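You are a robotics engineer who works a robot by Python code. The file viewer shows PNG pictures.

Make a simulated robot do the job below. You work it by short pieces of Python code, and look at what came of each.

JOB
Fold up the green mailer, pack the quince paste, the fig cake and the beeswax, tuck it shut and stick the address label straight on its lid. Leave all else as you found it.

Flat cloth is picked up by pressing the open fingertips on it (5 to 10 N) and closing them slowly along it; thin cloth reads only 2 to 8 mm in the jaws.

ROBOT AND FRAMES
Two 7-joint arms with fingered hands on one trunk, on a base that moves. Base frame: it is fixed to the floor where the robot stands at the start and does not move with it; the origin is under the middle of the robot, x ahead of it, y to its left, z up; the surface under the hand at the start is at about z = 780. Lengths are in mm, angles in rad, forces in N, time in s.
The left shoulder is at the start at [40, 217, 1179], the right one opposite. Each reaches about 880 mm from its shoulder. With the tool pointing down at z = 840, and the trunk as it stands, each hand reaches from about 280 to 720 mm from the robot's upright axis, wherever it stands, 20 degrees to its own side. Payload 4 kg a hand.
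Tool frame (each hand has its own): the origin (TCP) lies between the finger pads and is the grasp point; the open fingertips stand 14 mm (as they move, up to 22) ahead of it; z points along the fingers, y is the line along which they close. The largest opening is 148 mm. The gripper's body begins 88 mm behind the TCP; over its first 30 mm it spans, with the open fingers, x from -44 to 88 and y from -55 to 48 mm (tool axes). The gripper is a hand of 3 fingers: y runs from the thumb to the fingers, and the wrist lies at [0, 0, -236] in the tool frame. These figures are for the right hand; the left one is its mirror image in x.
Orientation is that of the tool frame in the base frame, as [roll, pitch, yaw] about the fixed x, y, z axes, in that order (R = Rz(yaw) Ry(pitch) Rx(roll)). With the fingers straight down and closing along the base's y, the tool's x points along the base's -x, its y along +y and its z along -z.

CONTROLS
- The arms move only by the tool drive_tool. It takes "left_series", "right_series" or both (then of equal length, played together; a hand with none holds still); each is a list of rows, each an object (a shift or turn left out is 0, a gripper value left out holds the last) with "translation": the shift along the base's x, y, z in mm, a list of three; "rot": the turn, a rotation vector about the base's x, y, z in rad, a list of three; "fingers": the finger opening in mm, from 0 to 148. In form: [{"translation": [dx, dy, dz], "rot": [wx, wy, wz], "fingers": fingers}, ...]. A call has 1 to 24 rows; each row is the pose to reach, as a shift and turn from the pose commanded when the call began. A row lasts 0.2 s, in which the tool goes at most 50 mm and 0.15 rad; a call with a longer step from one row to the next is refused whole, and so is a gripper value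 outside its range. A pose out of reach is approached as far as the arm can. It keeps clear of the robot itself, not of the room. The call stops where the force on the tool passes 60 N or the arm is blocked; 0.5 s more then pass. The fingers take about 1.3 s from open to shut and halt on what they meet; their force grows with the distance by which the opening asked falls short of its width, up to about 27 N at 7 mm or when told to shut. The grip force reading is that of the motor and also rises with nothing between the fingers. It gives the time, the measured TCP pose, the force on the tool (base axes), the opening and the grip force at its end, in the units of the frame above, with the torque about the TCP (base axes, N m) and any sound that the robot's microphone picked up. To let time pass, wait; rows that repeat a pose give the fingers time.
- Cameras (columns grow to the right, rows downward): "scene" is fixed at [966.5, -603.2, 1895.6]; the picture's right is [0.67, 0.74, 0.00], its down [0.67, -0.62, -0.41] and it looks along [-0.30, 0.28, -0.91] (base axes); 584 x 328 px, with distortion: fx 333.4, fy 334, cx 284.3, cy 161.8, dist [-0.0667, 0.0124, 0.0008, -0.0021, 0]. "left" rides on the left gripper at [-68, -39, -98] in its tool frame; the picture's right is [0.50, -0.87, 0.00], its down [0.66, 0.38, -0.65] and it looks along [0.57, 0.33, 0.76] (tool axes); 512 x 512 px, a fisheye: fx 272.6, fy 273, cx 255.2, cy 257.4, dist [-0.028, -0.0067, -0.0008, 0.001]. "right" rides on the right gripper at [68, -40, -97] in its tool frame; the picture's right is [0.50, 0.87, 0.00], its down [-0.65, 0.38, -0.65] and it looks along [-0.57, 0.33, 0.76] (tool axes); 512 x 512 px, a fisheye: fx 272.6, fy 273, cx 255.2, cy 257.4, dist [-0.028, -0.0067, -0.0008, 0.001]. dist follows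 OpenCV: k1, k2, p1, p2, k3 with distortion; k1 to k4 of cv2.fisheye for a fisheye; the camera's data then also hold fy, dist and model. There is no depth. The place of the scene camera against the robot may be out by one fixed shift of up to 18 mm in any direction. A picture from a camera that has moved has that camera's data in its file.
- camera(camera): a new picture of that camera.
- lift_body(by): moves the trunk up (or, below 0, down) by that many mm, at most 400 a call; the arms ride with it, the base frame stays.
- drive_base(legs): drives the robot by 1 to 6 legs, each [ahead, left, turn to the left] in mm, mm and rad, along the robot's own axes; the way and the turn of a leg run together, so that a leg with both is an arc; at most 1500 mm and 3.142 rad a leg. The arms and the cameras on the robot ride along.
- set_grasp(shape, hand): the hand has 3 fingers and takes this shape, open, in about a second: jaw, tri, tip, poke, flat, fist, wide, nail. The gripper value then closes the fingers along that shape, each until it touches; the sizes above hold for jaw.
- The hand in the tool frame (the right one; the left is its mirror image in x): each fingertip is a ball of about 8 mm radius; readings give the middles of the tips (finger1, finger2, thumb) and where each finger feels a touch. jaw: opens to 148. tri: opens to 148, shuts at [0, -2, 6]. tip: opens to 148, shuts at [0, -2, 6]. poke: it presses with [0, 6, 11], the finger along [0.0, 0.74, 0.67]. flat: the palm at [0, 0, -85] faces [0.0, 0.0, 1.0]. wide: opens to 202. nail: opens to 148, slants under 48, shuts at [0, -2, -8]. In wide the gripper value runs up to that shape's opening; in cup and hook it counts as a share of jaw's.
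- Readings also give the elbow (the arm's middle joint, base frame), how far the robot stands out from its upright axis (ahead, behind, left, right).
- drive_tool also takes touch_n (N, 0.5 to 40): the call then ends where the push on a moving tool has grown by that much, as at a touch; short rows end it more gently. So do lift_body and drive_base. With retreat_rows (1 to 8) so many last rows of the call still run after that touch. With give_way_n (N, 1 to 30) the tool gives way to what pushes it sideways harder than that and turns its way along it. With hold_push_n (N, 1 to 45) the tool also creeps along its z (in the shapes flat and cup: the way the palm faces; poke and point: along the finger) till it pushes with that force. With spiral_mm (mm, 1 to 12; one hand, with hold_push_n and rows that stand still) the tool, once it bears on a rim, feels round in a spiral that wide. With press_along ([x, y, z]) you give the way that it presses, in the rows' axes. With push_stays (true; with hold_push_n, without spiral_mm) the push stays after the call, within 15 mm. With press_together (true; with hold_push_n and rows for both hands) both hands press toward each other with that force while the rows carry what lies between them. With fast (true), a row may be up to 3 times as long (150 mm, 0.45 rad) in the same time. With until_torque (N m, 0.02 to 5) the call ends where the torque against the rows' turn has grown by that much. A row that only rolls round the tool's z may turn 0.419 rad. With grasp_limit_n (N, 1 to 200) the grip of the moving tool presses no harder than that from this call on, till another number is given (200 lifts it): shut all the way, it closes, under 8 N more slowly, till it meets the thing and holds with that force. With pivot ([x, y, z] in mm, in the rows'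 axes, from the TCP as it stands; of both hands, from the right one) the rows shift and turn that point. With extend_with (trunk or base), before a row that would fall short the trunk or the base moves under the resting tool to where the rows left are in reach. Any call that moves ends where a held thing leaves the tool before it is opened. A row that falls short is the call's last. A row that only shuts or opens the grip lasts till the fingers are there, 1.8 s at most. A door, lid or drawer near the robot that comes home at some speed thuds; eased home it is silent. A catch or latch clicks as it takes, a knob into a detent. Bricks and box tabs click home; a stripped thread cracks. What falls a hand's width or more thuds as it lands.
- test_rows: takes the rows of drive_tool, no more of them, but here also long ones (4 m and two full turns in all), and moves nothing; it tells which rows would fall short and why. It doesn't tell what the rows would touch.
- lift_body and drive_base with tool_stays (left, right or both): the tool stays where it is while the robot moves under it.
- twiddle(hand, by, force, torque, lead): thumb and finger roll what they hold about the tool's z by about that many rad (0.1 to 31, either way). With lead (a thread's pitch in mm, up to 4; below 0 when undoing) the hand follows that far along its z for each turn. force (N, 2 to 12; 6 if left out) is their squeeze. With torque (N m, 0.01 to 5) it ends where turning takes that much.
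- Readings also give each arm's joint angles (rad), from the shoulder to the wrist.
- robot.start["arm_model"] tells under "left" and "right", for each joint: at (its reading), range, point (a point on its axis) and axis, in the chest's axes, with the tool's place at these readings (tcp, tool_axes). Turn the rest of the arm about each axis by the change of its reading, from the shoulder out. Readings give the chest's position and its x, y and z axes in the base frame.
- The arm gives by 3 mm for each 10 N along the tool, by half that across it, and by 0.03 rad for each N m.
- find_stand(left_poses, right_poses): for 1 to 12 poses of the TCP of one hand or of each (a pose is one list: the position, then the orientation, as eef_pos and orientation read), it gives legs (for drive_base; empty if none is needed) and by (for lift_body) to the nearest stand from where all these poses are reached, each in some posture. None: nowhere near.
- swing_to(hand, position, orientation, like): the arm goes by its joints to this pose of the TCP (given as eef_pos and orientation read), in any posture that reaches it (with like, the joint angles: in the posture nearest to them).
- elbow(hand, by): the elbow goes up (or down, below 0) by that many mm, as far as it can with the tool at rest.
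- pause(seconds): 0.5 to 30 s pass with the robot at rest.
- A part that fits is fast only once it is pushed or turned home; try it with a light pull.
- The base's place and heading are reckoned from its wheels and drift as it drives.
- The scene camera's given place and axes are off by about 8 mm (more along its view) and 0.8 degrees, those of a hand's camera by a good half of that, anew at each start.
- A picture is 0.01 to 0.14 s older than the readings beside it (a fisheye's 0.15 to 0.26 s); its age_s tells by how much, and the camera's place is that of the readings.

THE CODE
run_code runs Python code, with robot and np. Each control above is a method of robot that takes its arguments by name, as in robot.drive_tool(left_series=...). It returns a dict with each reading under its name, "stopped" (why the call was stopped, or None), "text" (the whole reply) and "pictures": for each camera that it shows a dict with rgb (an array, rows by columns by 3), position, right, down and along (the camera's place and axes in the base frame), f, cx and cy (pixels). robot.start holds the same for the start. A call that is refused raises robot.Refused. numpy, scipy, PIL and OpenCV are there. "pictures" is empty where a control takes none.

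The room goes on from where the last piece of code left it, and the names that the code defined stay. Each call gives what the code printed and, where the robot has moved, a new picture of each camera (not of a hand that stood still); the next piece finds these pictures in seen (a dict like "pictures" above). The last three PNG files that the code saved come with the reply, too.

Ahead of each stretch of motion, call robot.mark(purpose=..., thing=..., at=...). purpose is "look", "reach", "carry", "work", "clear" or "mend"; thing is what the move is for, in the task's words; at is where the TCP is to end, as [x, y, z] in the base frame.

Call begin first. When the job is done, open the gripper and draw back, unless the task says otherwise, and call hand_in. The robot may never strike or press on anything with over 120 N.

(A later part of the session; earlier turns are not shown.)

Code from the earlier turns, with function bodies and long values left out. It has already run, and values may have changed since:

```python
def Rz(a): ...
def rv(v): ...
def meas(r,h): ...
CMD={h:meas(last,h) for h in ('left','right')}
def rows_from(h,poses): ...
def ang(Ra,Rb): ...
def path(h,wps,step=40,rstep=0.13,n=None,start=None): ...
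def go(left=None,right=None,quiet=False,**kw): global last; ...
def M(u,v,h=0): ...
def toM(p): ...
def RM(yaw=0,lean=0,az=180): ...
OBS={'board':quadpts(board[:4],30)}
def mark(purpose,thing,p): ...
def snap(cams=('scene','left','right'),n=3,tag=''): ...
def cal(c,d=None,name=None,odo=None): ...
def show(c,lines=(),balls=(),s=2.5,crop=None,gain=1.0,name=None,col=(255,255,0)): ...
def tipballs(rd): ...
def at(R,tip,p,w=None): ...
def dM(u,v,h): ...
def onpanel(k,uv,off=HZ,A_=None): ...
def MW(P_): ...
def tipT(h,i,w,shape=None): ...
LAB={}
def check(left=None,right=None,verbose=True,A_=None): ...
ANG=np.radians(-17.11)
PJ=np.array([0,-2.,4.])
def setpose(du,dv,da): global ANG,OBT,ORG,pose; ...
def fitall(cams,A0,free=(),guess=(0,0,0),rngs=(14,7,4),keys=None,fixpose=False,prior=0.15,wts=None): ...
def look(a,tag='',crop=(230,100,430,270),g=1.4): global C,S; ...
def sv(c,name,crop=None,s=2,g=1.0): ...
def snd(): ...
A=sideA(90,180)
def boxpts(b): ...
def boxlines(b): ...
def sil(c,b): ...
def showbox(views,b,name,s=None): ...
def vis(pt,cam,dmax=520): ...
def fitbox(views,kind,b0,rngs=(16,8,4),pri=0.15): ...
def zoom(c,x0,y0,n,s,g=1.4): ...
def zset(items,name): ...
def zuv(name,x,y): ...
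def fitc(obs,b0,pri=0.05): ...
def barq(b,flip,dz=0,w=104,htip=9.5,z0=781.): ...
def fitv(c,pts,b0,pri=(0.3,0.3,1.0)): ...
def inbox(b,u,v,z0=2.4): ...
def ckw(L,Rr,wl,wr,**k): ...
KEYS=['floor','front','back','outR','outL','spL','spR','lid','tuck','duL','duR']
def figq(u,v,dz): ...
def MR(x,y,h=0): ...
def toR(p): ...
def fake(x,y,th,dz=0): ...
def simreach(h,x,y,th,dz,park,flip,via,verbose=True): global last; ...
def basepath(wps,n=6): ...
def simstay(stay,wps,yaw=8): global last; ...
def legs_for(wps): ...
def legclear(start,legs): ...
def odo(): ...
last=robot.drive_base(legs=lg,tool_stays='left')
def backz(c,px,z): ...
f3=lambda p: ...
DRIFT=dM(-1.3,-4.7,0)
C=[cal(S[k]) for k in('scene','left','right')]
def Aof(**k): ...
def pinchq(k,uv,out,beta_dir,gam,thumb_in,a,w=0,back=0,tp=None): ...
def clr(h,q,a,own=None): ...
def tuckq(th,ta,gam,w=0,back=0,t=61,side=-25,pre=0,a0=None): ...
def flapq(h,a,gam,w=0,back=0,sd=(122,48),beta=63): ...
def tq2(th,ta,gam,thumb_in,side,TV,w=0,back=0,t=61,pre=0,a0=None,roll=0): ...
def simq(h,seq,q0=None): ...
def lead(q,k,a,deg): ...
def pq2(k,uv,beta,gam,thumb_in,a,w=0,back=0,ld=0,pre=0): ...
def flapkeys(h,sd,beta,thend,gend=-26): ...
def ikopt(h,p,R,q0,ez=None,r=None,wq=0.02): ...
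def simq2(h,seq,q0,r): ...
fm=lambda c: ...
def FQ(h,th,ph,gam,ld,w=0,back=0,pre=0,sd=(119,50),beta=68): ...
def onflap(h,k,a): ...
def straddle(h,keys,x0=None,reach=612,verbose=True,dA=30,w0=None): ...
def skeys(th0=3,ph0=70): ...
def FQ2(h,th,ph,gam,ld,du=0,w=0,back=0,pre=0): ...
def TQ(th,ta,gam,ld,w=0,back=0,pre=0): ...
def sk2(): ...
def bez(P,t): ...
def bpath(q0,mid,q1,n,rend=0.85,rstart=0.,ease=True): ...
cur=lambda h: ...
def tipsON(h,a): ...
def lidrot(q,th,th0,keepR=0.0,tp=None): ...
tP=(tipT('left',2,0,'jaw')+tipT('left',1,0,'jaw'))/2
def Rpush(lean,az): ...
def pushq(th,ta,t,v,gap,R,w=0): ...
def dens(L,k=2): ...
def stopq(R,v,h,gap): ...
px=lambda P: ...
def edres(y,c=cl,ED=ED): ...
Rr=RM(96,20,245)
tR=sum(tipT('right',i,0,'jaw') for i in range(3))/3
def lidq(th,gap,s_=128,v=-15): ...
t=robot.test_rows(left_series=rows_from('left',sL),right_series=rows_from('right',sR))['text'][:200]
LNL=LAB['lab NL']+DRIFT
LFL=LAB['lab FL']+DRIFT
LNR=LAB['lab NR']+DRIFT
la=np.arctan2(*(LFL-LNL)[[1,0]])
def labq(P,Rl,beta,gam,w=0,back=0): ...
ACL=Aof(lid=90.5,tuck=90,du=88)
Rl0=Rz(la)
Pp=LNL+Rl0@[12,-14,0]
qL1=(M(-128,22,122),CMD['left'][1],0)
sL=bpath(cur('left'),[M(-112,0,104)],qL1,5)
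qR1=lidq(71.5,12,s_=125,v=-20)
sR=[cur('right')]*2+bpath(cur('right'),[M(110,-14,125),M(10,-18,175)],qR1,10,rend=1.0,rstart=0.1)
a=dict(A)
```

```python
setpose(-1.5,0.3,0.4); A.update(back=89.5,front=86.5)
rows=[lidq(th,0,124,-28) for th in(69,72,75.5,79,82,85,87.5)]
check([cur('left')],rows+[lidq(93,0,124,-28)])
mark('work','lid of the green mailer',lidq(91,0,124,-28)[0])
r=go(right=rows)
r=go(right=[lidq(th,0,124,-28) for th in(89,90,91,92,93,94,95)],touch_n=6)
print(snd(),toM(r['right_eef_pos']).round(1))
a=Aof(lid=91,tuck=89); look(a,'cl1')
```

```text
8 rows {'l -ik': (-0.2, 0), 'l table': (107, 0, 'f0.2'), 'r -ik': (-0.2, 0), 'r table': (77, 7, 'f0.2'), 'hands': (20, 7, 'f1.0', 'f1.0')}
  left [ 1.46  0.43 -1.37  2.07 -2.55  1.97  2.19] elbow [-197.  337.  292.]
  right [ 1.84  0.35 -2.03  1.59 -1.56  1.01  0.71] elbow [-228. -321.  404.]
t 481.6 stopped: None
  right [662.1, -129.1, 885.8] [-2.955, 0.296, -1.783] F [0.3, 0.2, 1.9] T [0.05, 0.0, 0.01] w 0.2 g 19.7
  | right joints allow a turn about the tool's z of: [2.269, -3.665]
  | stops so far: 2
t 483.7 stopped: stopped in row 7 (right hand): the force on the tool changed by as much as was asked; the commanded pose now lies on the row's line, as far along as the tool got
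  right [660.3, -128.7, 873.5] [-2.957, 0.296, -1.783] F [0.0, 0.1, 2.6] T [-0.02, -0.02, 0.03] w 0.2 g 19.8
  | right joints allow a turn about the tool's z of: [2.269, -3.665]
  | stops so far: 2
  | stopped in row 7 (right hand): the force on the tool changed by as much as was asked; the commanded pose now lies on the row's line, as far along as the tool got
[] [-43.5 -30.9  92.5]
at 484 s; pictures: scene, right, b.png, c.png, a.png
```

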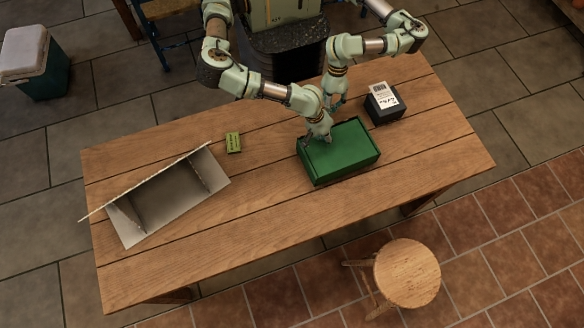

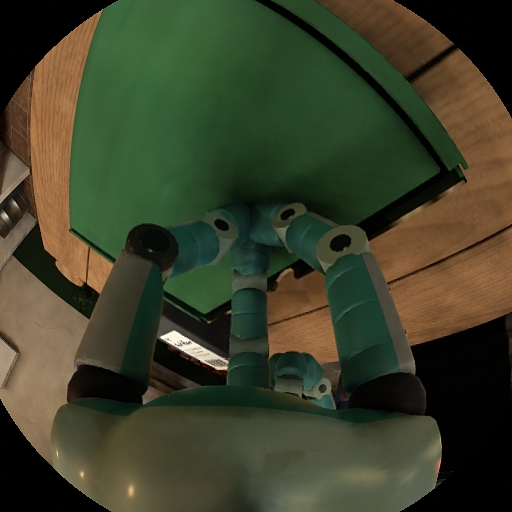

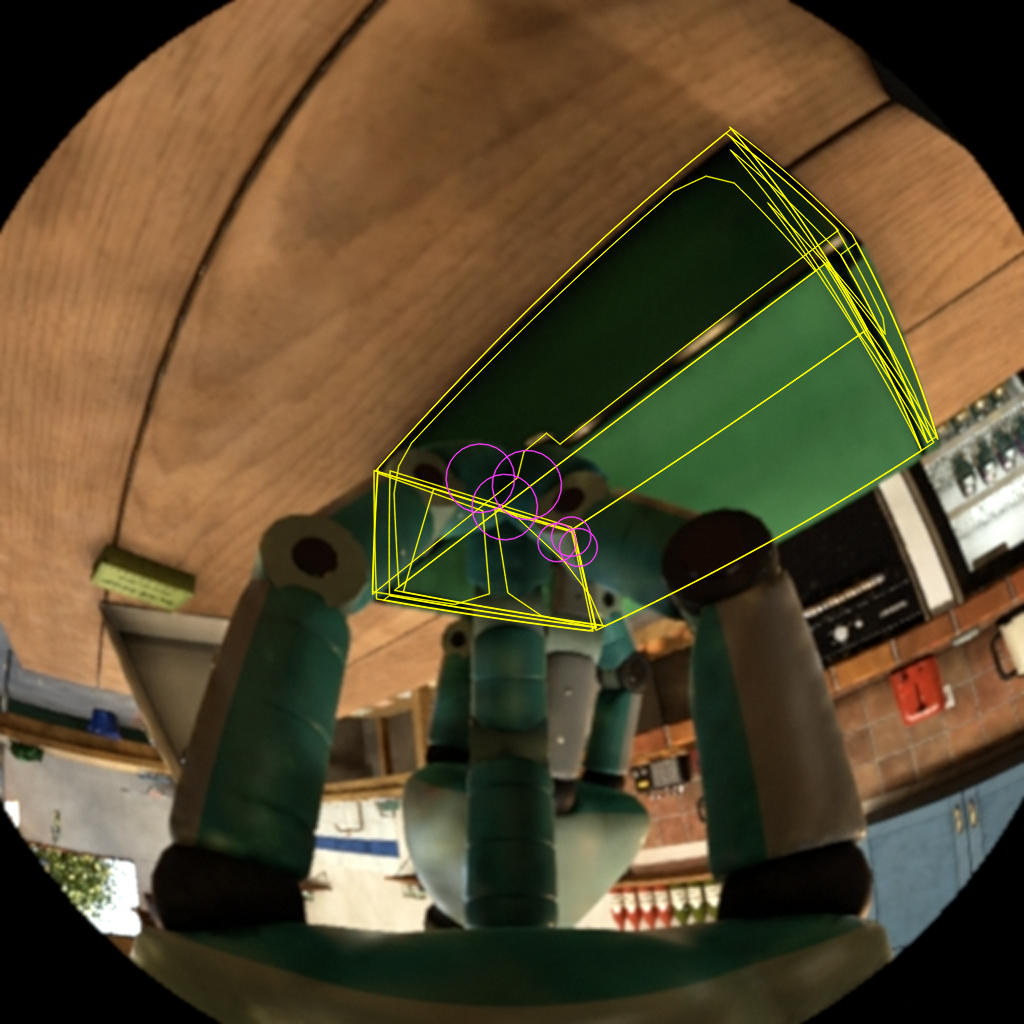

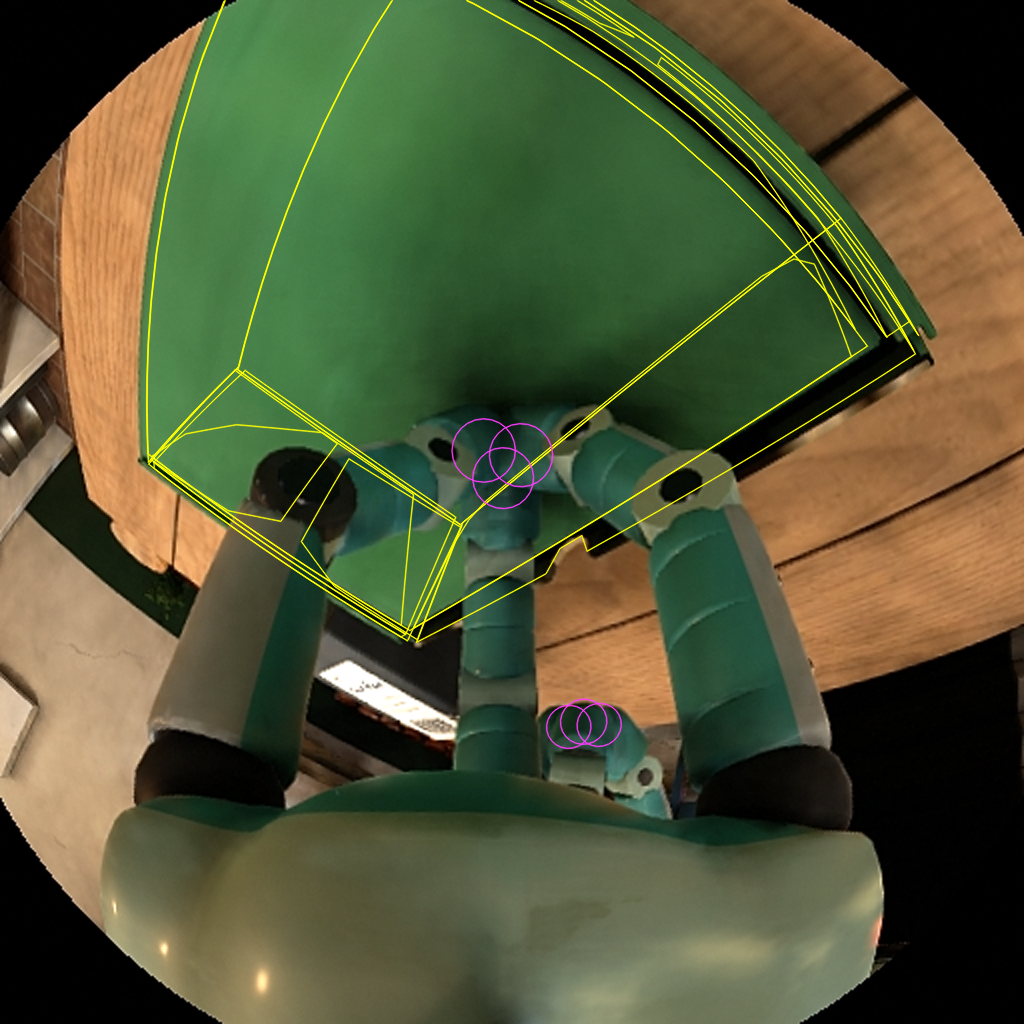

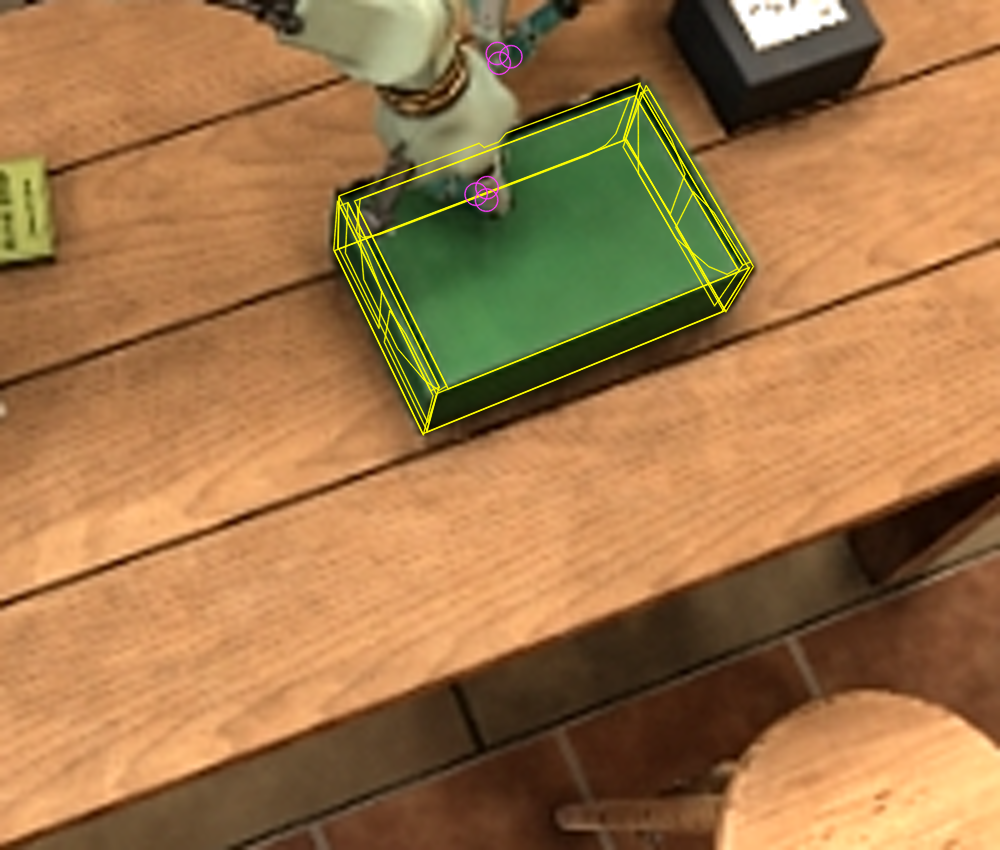

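```python
A.update(lid=91.5,tuck=89,front=85.5)
fq=lambda u:at(CMD['left'][1],tP,M(u,48,68),0)
sL=bpath(cur('left'),[M(-122,45,85)],fq(-98.5),4)
print([fm(clr('left',q,A))[0] for q in sL]); qRp=(CMD['right'][0]-[0,0,3.0],CMD['right'][1],0)
check(sL+[fq(-88)],[qRp]); t=robot.test_rows(left_series=rows_from('left',sL+[fq(-88)]))['text'][:150]; print(t[:60])
if t.startswith('every'):
    mark('work','front wall of the green mailer',fq(-88)[0])
    r=go(sL,[qRp])
    r=go(left=[fq(u) for u in(-96,-94,-92,-90,-88,-86,-84.5)],touch_n=4.5)
    print(toM(meas(r,'left')[0]+meas(r,'left')[1]@tP).round(1),r['right_wrist_force'])
    look(Aof(front=89),'fw1')
```

```text
[(26, 'front', 'f1.2'), (14, 'front', 'f1.2'), (6, 'front', 'f1.2'), (0, 'front', 'f1.2')]
5 rows {'l -ik': (-0.2, 4), 'l disp': (83, 4, 'cam'), 'l table': (57, 3, 'f0.2'), 'r -ik': (-0.2, 0), 'r table': (74, 0, 'f0.2'), 'hands': (20, 4, 'f1.0', 'f1.0')}
  left [ 1.36  0.5  -1.39  1.98 -2.58  1.84  2.11] elbow [-210.  361.  259.]
  right [ 1.83  0.35 -2.03  1.58 -1.57  1.01  0.71] elbow [-228. -321.  401.]
every row is in reach
left fingertips at the last pose, as n
t 485.1 stopped: None
  left [630.4, -33.5, 855.8] [3.097, -0.347, -0.701] F [0.0, 1.1, -0.1] T [0.01, 0.02, -0.01] w 0.0 g 24.4
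  right [660.3, -128.6, 873.3] [-2.955, 0.296, -1.783] F [-1.8, -1.3, 6.9] T [0.0, 0.01, -0.02] w 0.2 g 20.1
  | left joints allow a turn about the tool's z of: [5.934, -1.047]
  | right joints allow a turn about the tool's z of: [2.269, -3.665]
  | stops so far: 2
t 486.8 stopped: stopped in row 6 (left hand): the force on the tool changed by as much as was asked; the commanded pose now lies on the row's line, as far along as the tool got
  left [636.5, -37.3, 854.5] [3.095, -0.348, -0.698] F [-0.6, 0.2, 0.3] T [0.0, -0.02, -0.05] w 0.0 g 24.3
  | left joints allow a turn about the tool's z of: [5.934, -1.047]
  | stops so far: 2
  | stopped in row 6 (left hand): the force on the tool changed by as much as was asked; the commanded pose now lies on the row's line, as far along as the tool got
[-91.   47.3  68.8] [0.4, -0.4, 2.9]
at 487 s; pictures: scene, left, b.png, c.png, a.png
```

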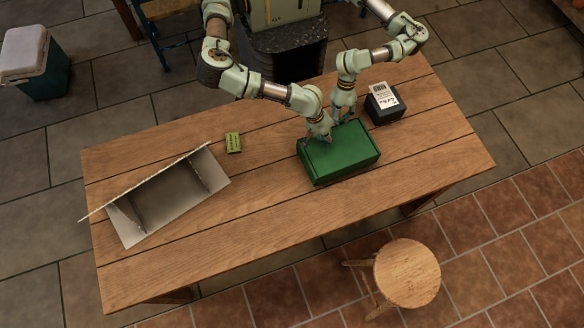

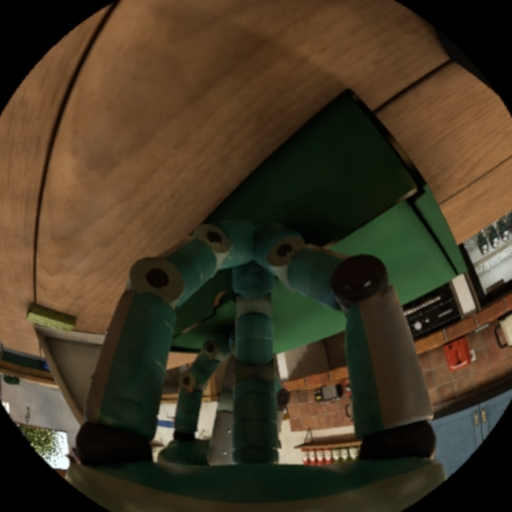

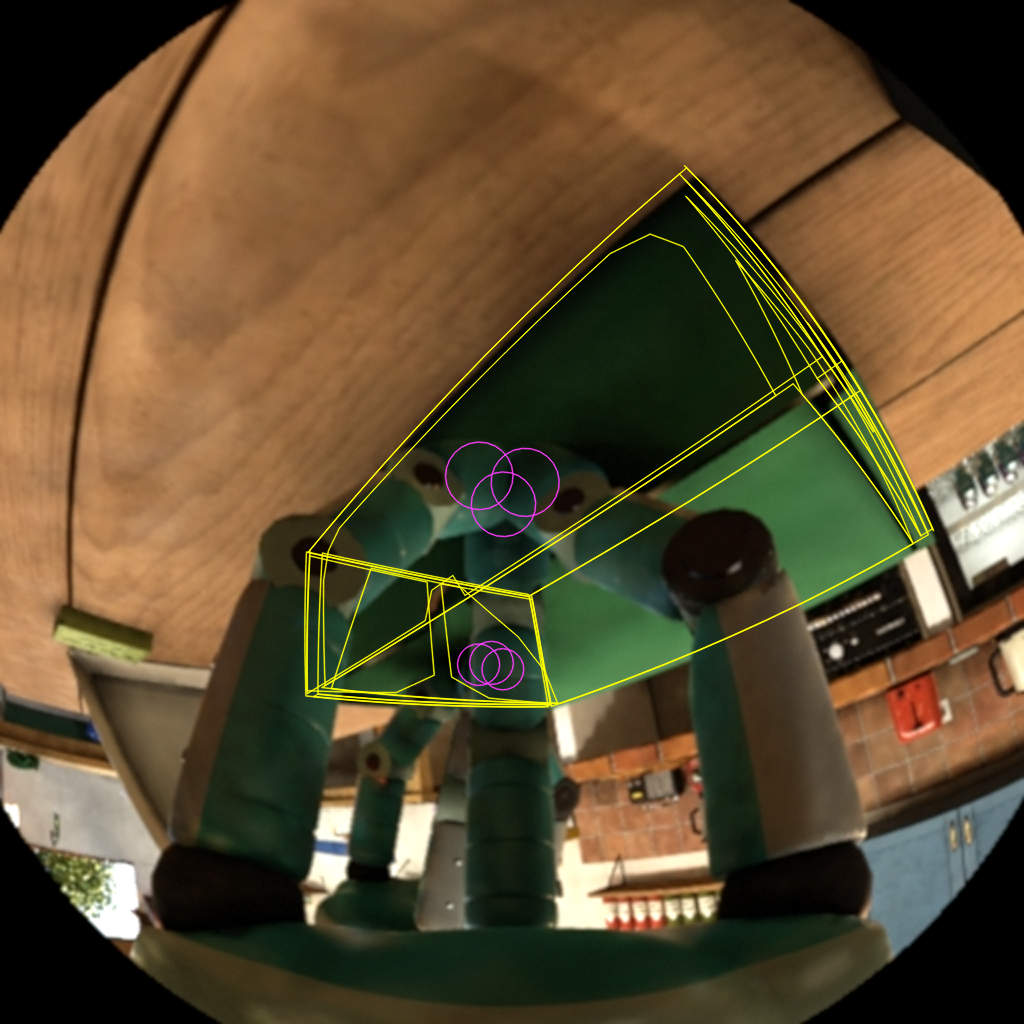

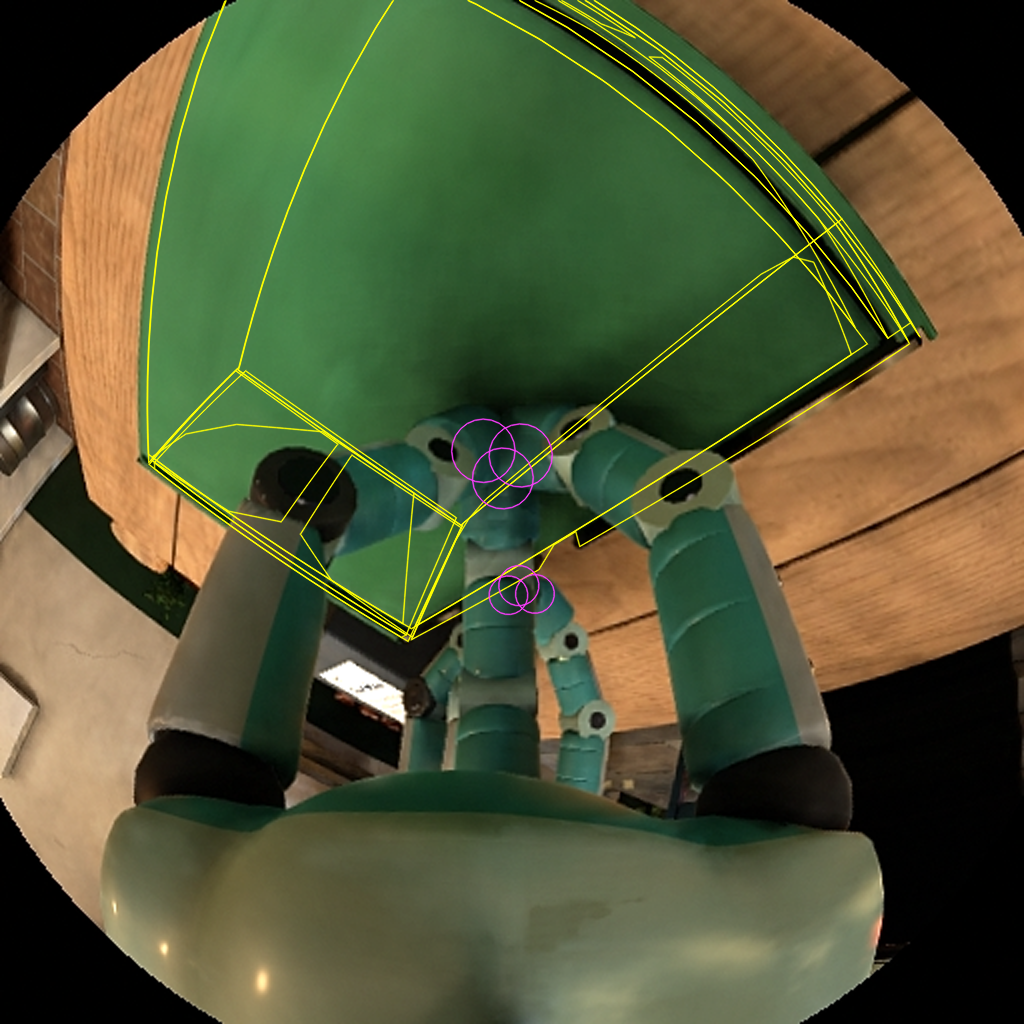

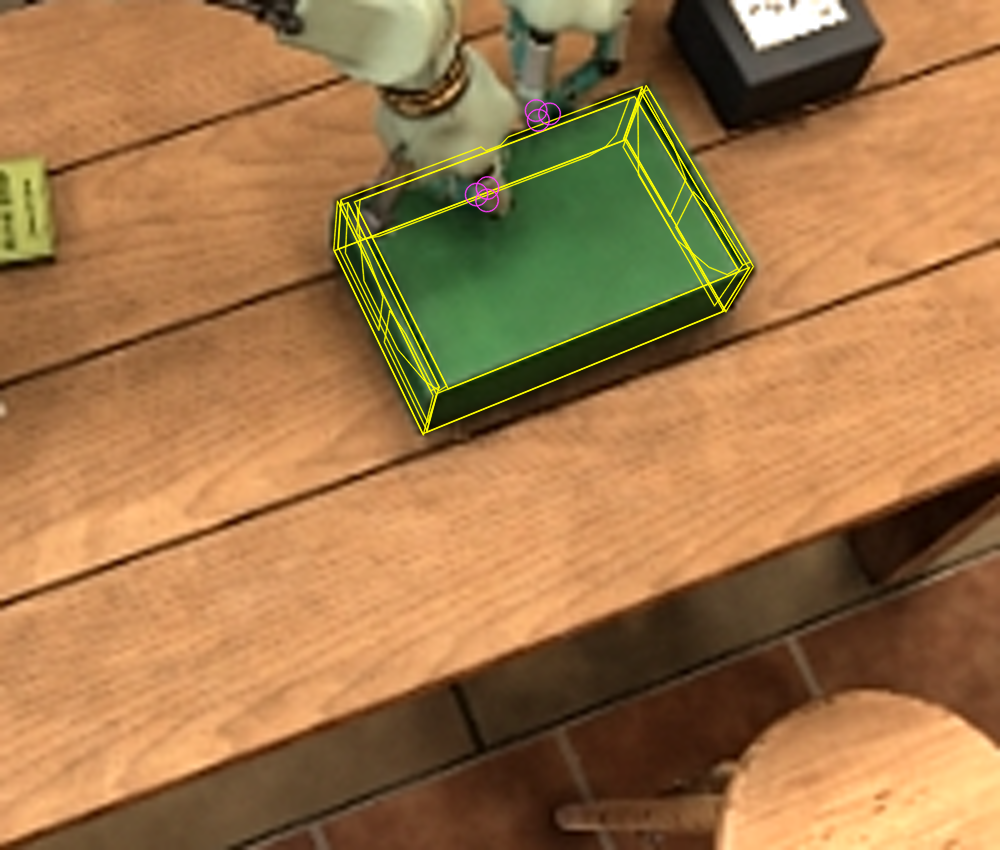

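```python
A.update(front=90,lid=91.5,tuck=89); ACL=dict(A)
def labq(P,Rl,beta,gam,w=0,back=0):
    """P pinch point, Rl label axes (x along, y left, z up); thumb beneath"""
    b=np.radians(beta); e=Rl@np.array([-np.cos(b),np.sin(b),0]); n=Rl[:,2]; g=np.radians(gam); z=-(np.cos(g)*e+np.sin(g)*n); y=n-(n@z)*z; y/=np.linalg.norm(y)
    R=np.c_[np.cross(y,z),y,z]; q=at(R,PJ,P,w); return (q[0]-back*z,R,w)
Pp=LNL+Rl0@[16,-15,0]; Pp[2]=858.5
for beta,gam in((60,12),(70,12),(80,12),(70,20)):
    q0=labq(Pp,Rl0,beta,gam,30,42); q1=labq(Pp,Rl0,beta,gam,26)
    Rl1=Rz(ANG)@rv(np.array([1,0,0])*np.radians(30)); Pq=M(0,-18-38.5,81)+Rl1@[-57.5+16,77-15,0]; q2=labq(Pq,Rl1,beta,0)
    s0=bpath(cur('left'),[M(-150,70,190),M(-170,360,220)],q0,20,rend=0.9,rstart=0.05)+path('left',[q1],start=q0)
    s1=path('left',[(q1[0]+dM(-10,0,70),q1[1],0),(q2[0]+[0,0,30],q2[1],0),q2],start=q1)
    Q,E,m=simq('left',s0+s1); print(beta,gam,E[:len(s0)].max().round(),E.max().round(),m.round(2),Q[len(s0)-1].round(2),Q[-1].round(2),'minq6',np.abs(Q[:,5]).min().round(2),fm(clr('left',q1,ACL))[:2],fm(clr('left',q2,ACL))[:1],min(clr('left',q,ACL)[0][0] for q in s0[1:-2]))
    print('   ',robot.test_rows(left_series=rows_from('left',s0[1::2]+[q1]+s1[::2]))['text'][:110].replace('\n',' '))
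```

```text
60 12 0.0 0.0 [1.57 0.89 0.88 0.25 0.3  0.97 0.02] [ 0.47  1.5  -1.1   1.93 -0.01  0.71  0.69] [ 0.95  0.66 -1.08  2.01 -2.53  0.87  2.97] minq6 0.14 [(3, 'disp', 'f1.2'), (35, 'table', 'f2.0')] [(9, 'lid', 'f2.0')] 17
    every row is in reach left fingertips at the last pose, as now bent (base frame): [[667.0, -106.0, 896.0], [67
70 12 0.0 0.0 [1.38 0.92 1.19 0.29 0.3  0.97 0.25] [ 0.28  1.4  -0.76  1.79 -0.45  0.97  0.93] [ 1.16  0.71 -1.31  1.88 -2.01  0.66  2.74] minq6 0.59 [(3, 'disp', 'f1.2'), (35, 'table', 'f2.0')] [(11, 'lid', 'f2.0')] 19
    every row is in reach left fingertips at the last pose, as now bent (base frame): [[667.0, -105.0, 897.0], [67
80 12 0.0 0.0 [1.49 0.92 1.19 0.33 0.3  0.97 0.71] [ 0.35  1.28 -0.69  1.64 -0.76  1.29  0.99] [ 1.1   0.65 -1.15  1.71 -1.68  0.9   2.26] minq6 0.9 [(3, 'disp', 'f0.2'), (35, 'table', 'f2.0')] [(12, 'lid', 'f2.0')] 18
    every row is in reach left fingertips at the last pose, as now bent (base frame): [[667.0, -105.0, 897.0], [67
70 20 0.0 0.0 [1.51 0.92 1.19 0.29 0.3  0.97 0.31] [ 0.39  1.45 -0.82  1.86 -0.6   0.88  1.16] [ 1.07  0.69 -1.18  1.88 -2.05  0.76  2.67] minq6 0.72 [(3, 'disp', 'f1.2'), (43, 'table', 'f2.0')] [(11, 'lid', 'f2.0')] 19
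    every row is in reach left fingertips at the last pose, as now bent (base frame): [[667.0, -105.0, 897.0], [67
at 487 s; pictures: scene
```

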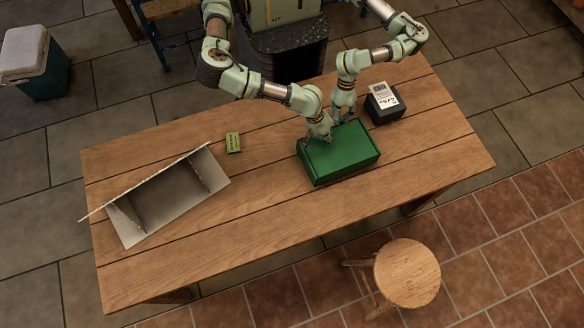

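```python
BETA,GAM=80,14
q0=labq(Pp,Rl0,BETA,GAM,30,46)
s0=bpath(cur('left'),[M(-150,60,180),M(-170,365,215)],q0,20,rend=0.9,rstart=0.05)
print(max(ang(a[1],b[1]) for a,b in zip(s0,s0[1:])),max(np.linalg.norm(a[0]-b[0]) for a,b in zip([cur('left')]+s0,s0)),[clr('left',q,ACL)[0][0] for q in s0])
check(s0); t=robot.test_rows(left_series=rows_from('left',s0))['text'][:100]; print(t[:50])
if t.startswith('every'):
    mark('reach','address label',labq(Pp,Rl0,BETA,GAM)[0])
    r=go(left=s0); print(np.round(r['left_joint angles'],2),r['right_wrist_force'])
    S=snap(tag='lab0'); C=[cal(S[k]) for k in('scene','left','right')]
    LQ=np.array([LNL,LFL,LFL+LNR-LNL,LNR,LNL])
    show(C[1],[LQ],tipballs(last),s=2,name='lab0l.png',gain=1.3); show(C[0],[LQ],tipballs(last),s=5,crop=(280,40,480,210),name='lab0s.png',gain=1.2)
```

```text
0.07739018448649006 27.325046695996686 [14, 31, 48, 62, 73, 78, 74, 72, 72, 69, 65, 60, 52, 47, 41, 34, 28, 23, 22, 21]
20 rows {'l -ik': (-0.1, 18), 'l disp': (21, 19, 'f1.2'), 'l table': (48, 19, 'f2.0'), 'hands': (30, 0, 'f1.0', 'f1.0')}
  left [ 0.36  1.35 -0.69  1.56 -0.77  1.43  0.91] elbow [-473.  579.  241.]
every row is in reach
left fingertips at the last 
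t 491.3 stopped: None
  left [651.1, 262.9, 873.6] [1.815, -0.001, -0.208] F [-0.4, 0.0, 0.2] T [-0.02, 0.04, 0.03] w 31.0 g 0.1
  | left joints allow a turn about the tool's z of: [4.189, -2.094]
  | stops so far: 2
[ 0.35  1.37 -0.68  1.57 -0.76  1.43  0.9 ] [0.3, 0.1, 2.8]
at 491 s; pictures: scene, left, lab0l.png, lab0s.png
```

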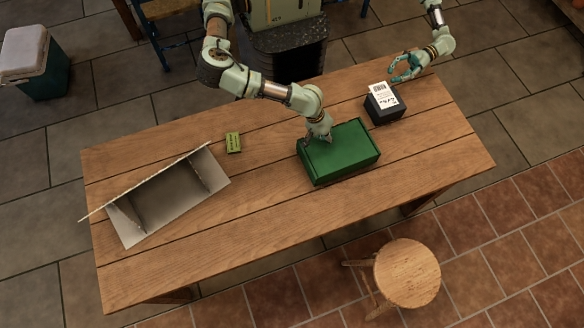

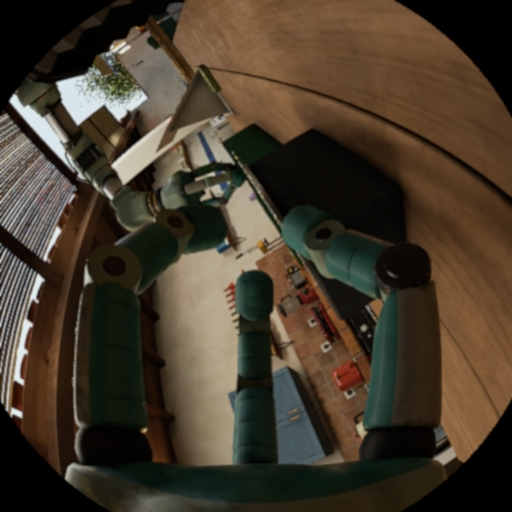

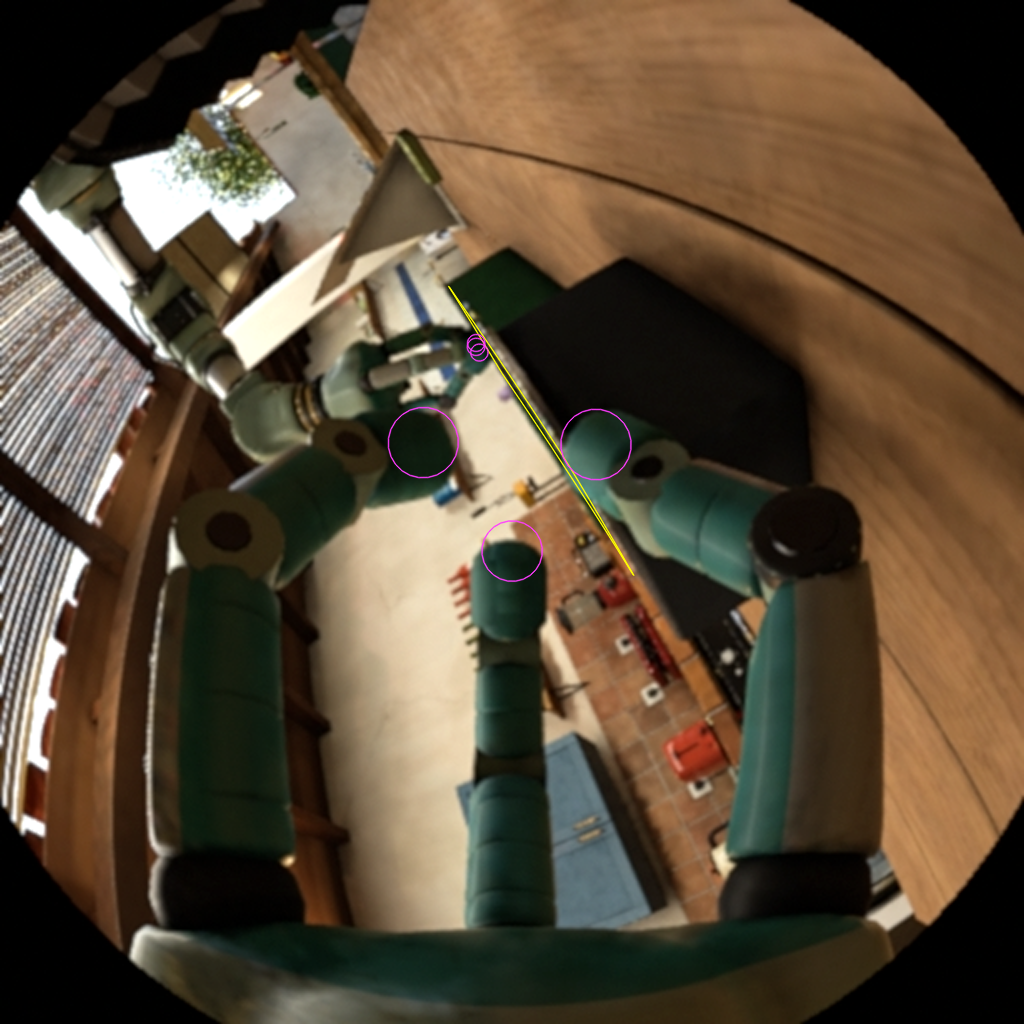

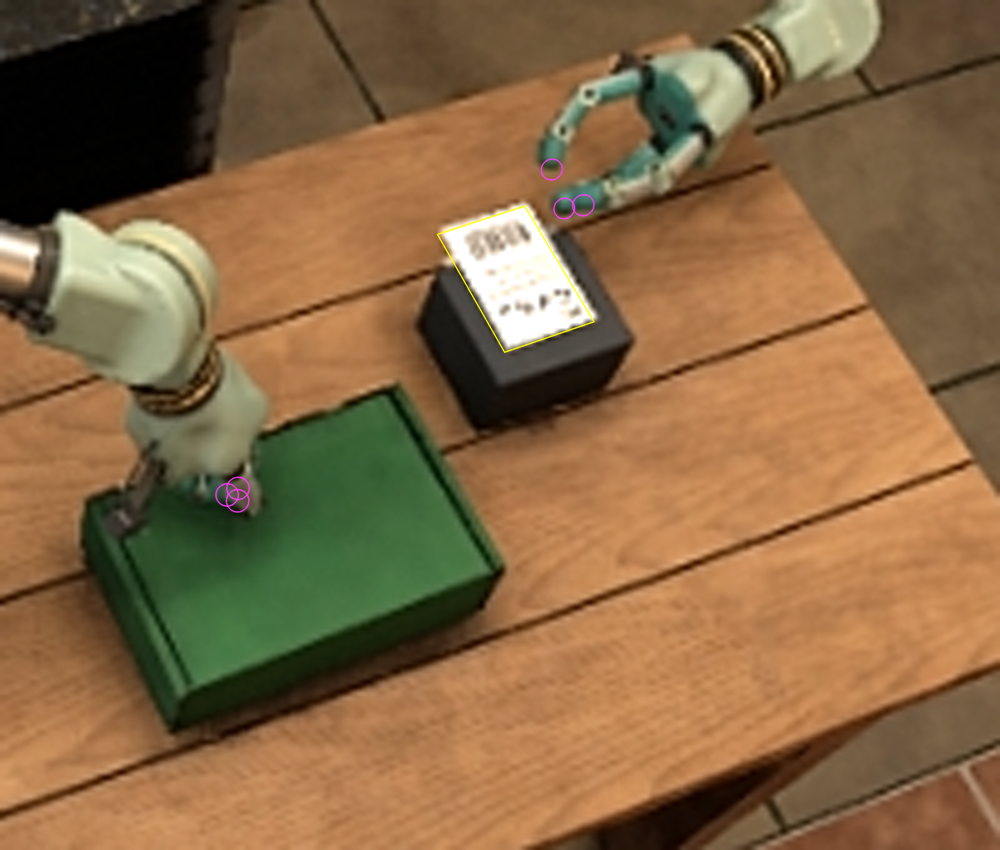

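```python
cl=C[1]
for nm_,p in(('near right bottom',(625,258)),('near left bottom',(803,378))):
    P=backz(cl,(np.array(p)+0.5)/2-0.5,781); print(nm_,((P-LNL)@Rl0).round(1))
print([((LAB[k]+DRIFT-LNL)@Rl0).round(1) for k in('d NL','d NR')])
sv(cl,'lab0z.png',crop=(200,110,360,330),s=5,g=2.2)
show(cl,[LQ],[],s=5,crop=(200,110,360,330),name='lab0z2.png',gain=2.2);
```

```text
near right bottom [ 42.2 -97.5 -78.2]
near left bottom [ 41.7  23.  -78.2]
[array([34.7, 20.7, -5. ]), array([ 34.8, -97. ,  -3.9])]
at 491 s; pictures: lab0z.png, lab0z2.png
```

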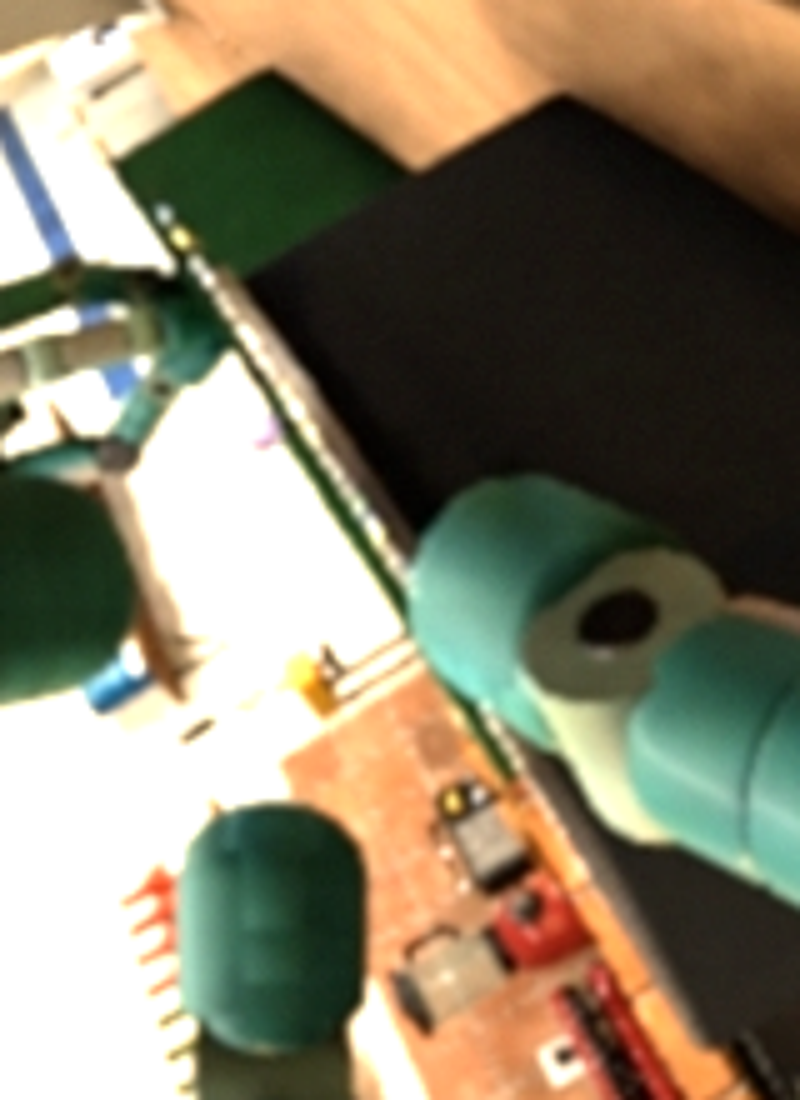

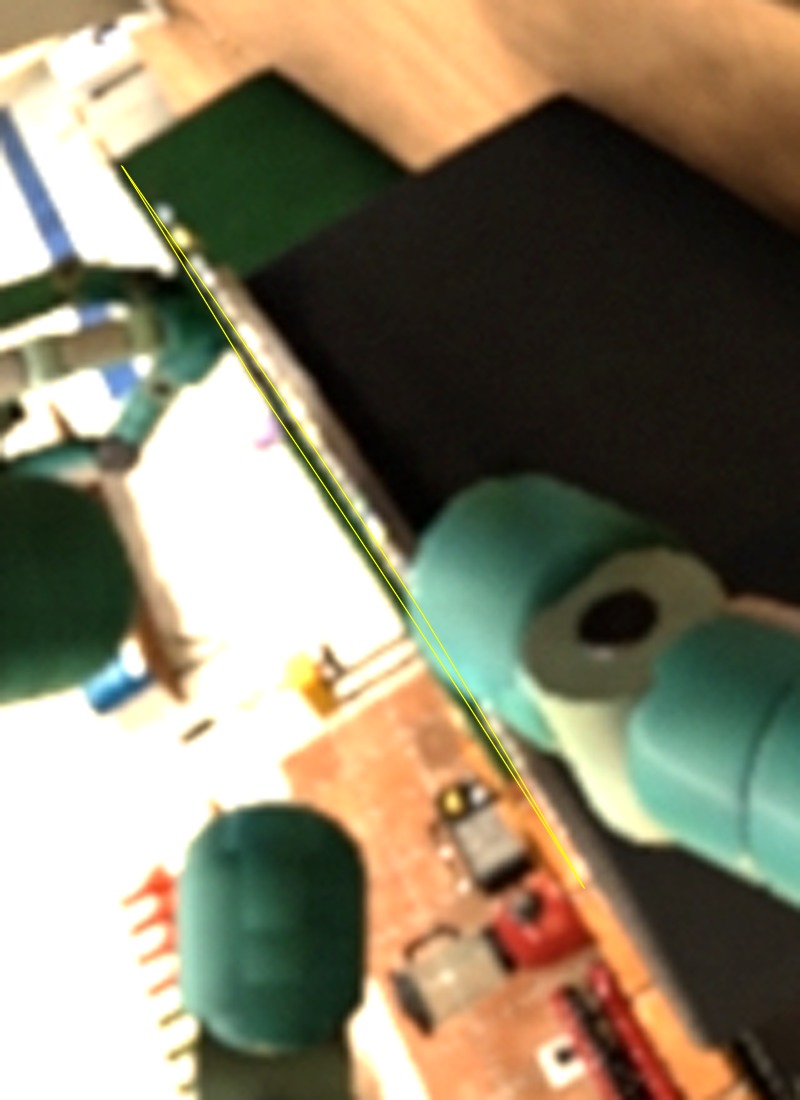

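```python
cor=Rl0@np.array([7,1.5,0]); Pp=Pp+cor; Pp[2]=857.5
sq=[labq(Pp,Rl0,BETA,GAM-g,w,b) for w,b,g in((30,30,1),(28,14,2),(24,3,3),(18,0,3))]
mark('reach','address label',sq[-1][0])
r=go(left=sq)
S1=snap(cams=('left',),tag='lab1'); sv(S1['left'],'lab1.png',crop=(130,60,400,360),s=3,g=2)
if not r['stopped'] and np.linalg.norm(r['left_wrist_force'])<2.5:
    r=go(left=[labq(Pp,Rl0,BETA,GAM-3,0,0)]*2,grasp_limit_n=10)
    S=snap(tag='lab2'); sv(S['left'],'lab2.png',crop=(130,60,400,360),s=3,g=2); sv(S['scene'],'lab2s.png',crop=(330,50,450,150),s=8,g=1.1)
```

```text
t 492.6 stopped: None
  left [649.0, 216.7, 860.9] [1.759, 0.004, -0.2] F [-1.8, 3.4, -0.4] T [0.01, 0.06, -0.04] w 18.7 g 4.9
  | left_touch: [-, -, [2.5, -5.8, 2.7]]
  | left joints allow a turn about the tool's z of: [4.189, -2.094]
  | stops so far: 2
at 493 s; pictures: scene, left, lab1.png
```

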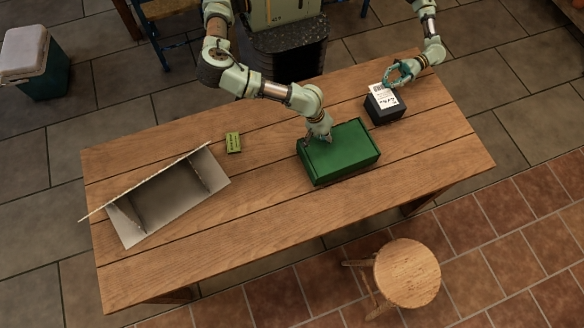

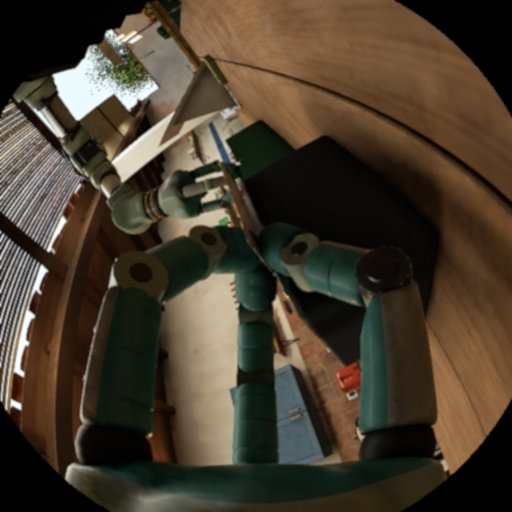

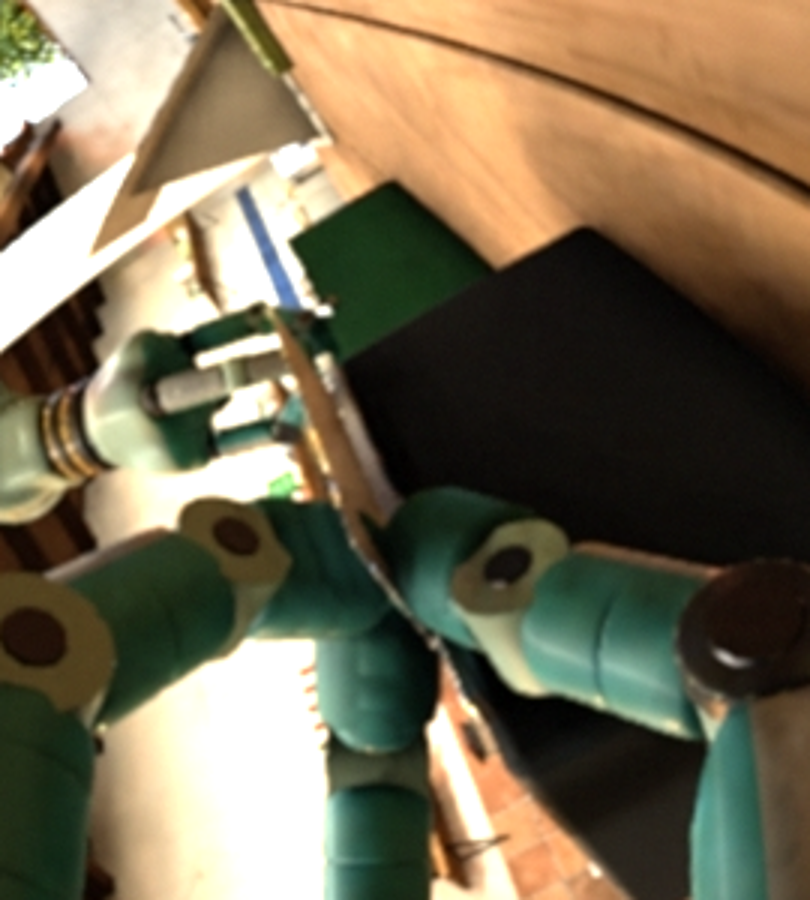

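```python
print(last['left_fingertips'],last['left_touch'],last['left_width'],last['left_grip_force'],last['text'][:900])
print((toM(meas(last,'left')[0])-toM(CMD['left'][0])).round(1))
S=snap(tag='lab1b'); C=[cal(S[k]) for k in('scene','left','right')]
LQ=LQ+cor
show(C[1],[LQ],tipballs(last),s=4,crop=(170,110,390,360),name='lab1b.png',gain=2); sv(S['scene'],'lab1s.png',crop=(345,55,435,135),s=10,g=1.0); sv(S['right'],'lab1r.png',crop=(140,300,260,400),s=8,g=1.0)
```

```text
[[-5.3, 3.3, -0.1], [5.9, 3.2, 0.4], [-0.3, -10.3, 1.8]] [None, None, [2.5, -5.8, 2.7]] 18.7 4.9 time_s: 492.6
left_eef_pos: [649.0, 216.7, 860.9]
left_orientation: [1.759, 0.004, -0.2]
left_wrist_force: [-1.8, 3.4, -0.4]
left_ft_torque: [0.01, 0.06, -0.04]
left_width: 18.7
left_grip_force: 4.9
left_shape: jaw
left_fingertips: [[-5.3, 3.3, -0.1], [5.9, 3.2, 0.4], [-0.3, -10.3, 1.8]]
left_touch: [-, -, [2.5, -5.8, 2.7]]
left_joint angles: [0.36, 1.267, -0.684, 1.614, -0.756, 1.318, 0.977]
left_elbow: [459.0, 576.1, 991.4]
right_eef_pos: [661.0, -128.2, 873.2]
right_orientation: [-2.955, 0.296, -1.783]
right_wrist_force: [-0.5, -1.0, 1.7]
right_ft_torque: [-0.01, 0.0, 0.0]
right_width: 0.2
right_grip_force: 19.7
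right_shape: jaw
right_fingertips: [[4.1, 3.0, 5.6], [-5.0, 3.0, 6.4], [0.5, -5.8, 5.7]]
right_joint angles: [1.843, 0.363, -2.025, 1.607, -1.576, 1.014, 0.724]
right_elbow: [386.8, -343.2, 1185.3]
left joints allow a turn about the tool's z of: [4.189, -2.094]
trunk travel le
[0.5 1.4 0.7]
at 493 s; pictures: lab1b.png, lab1s.png, lab1r.png
```

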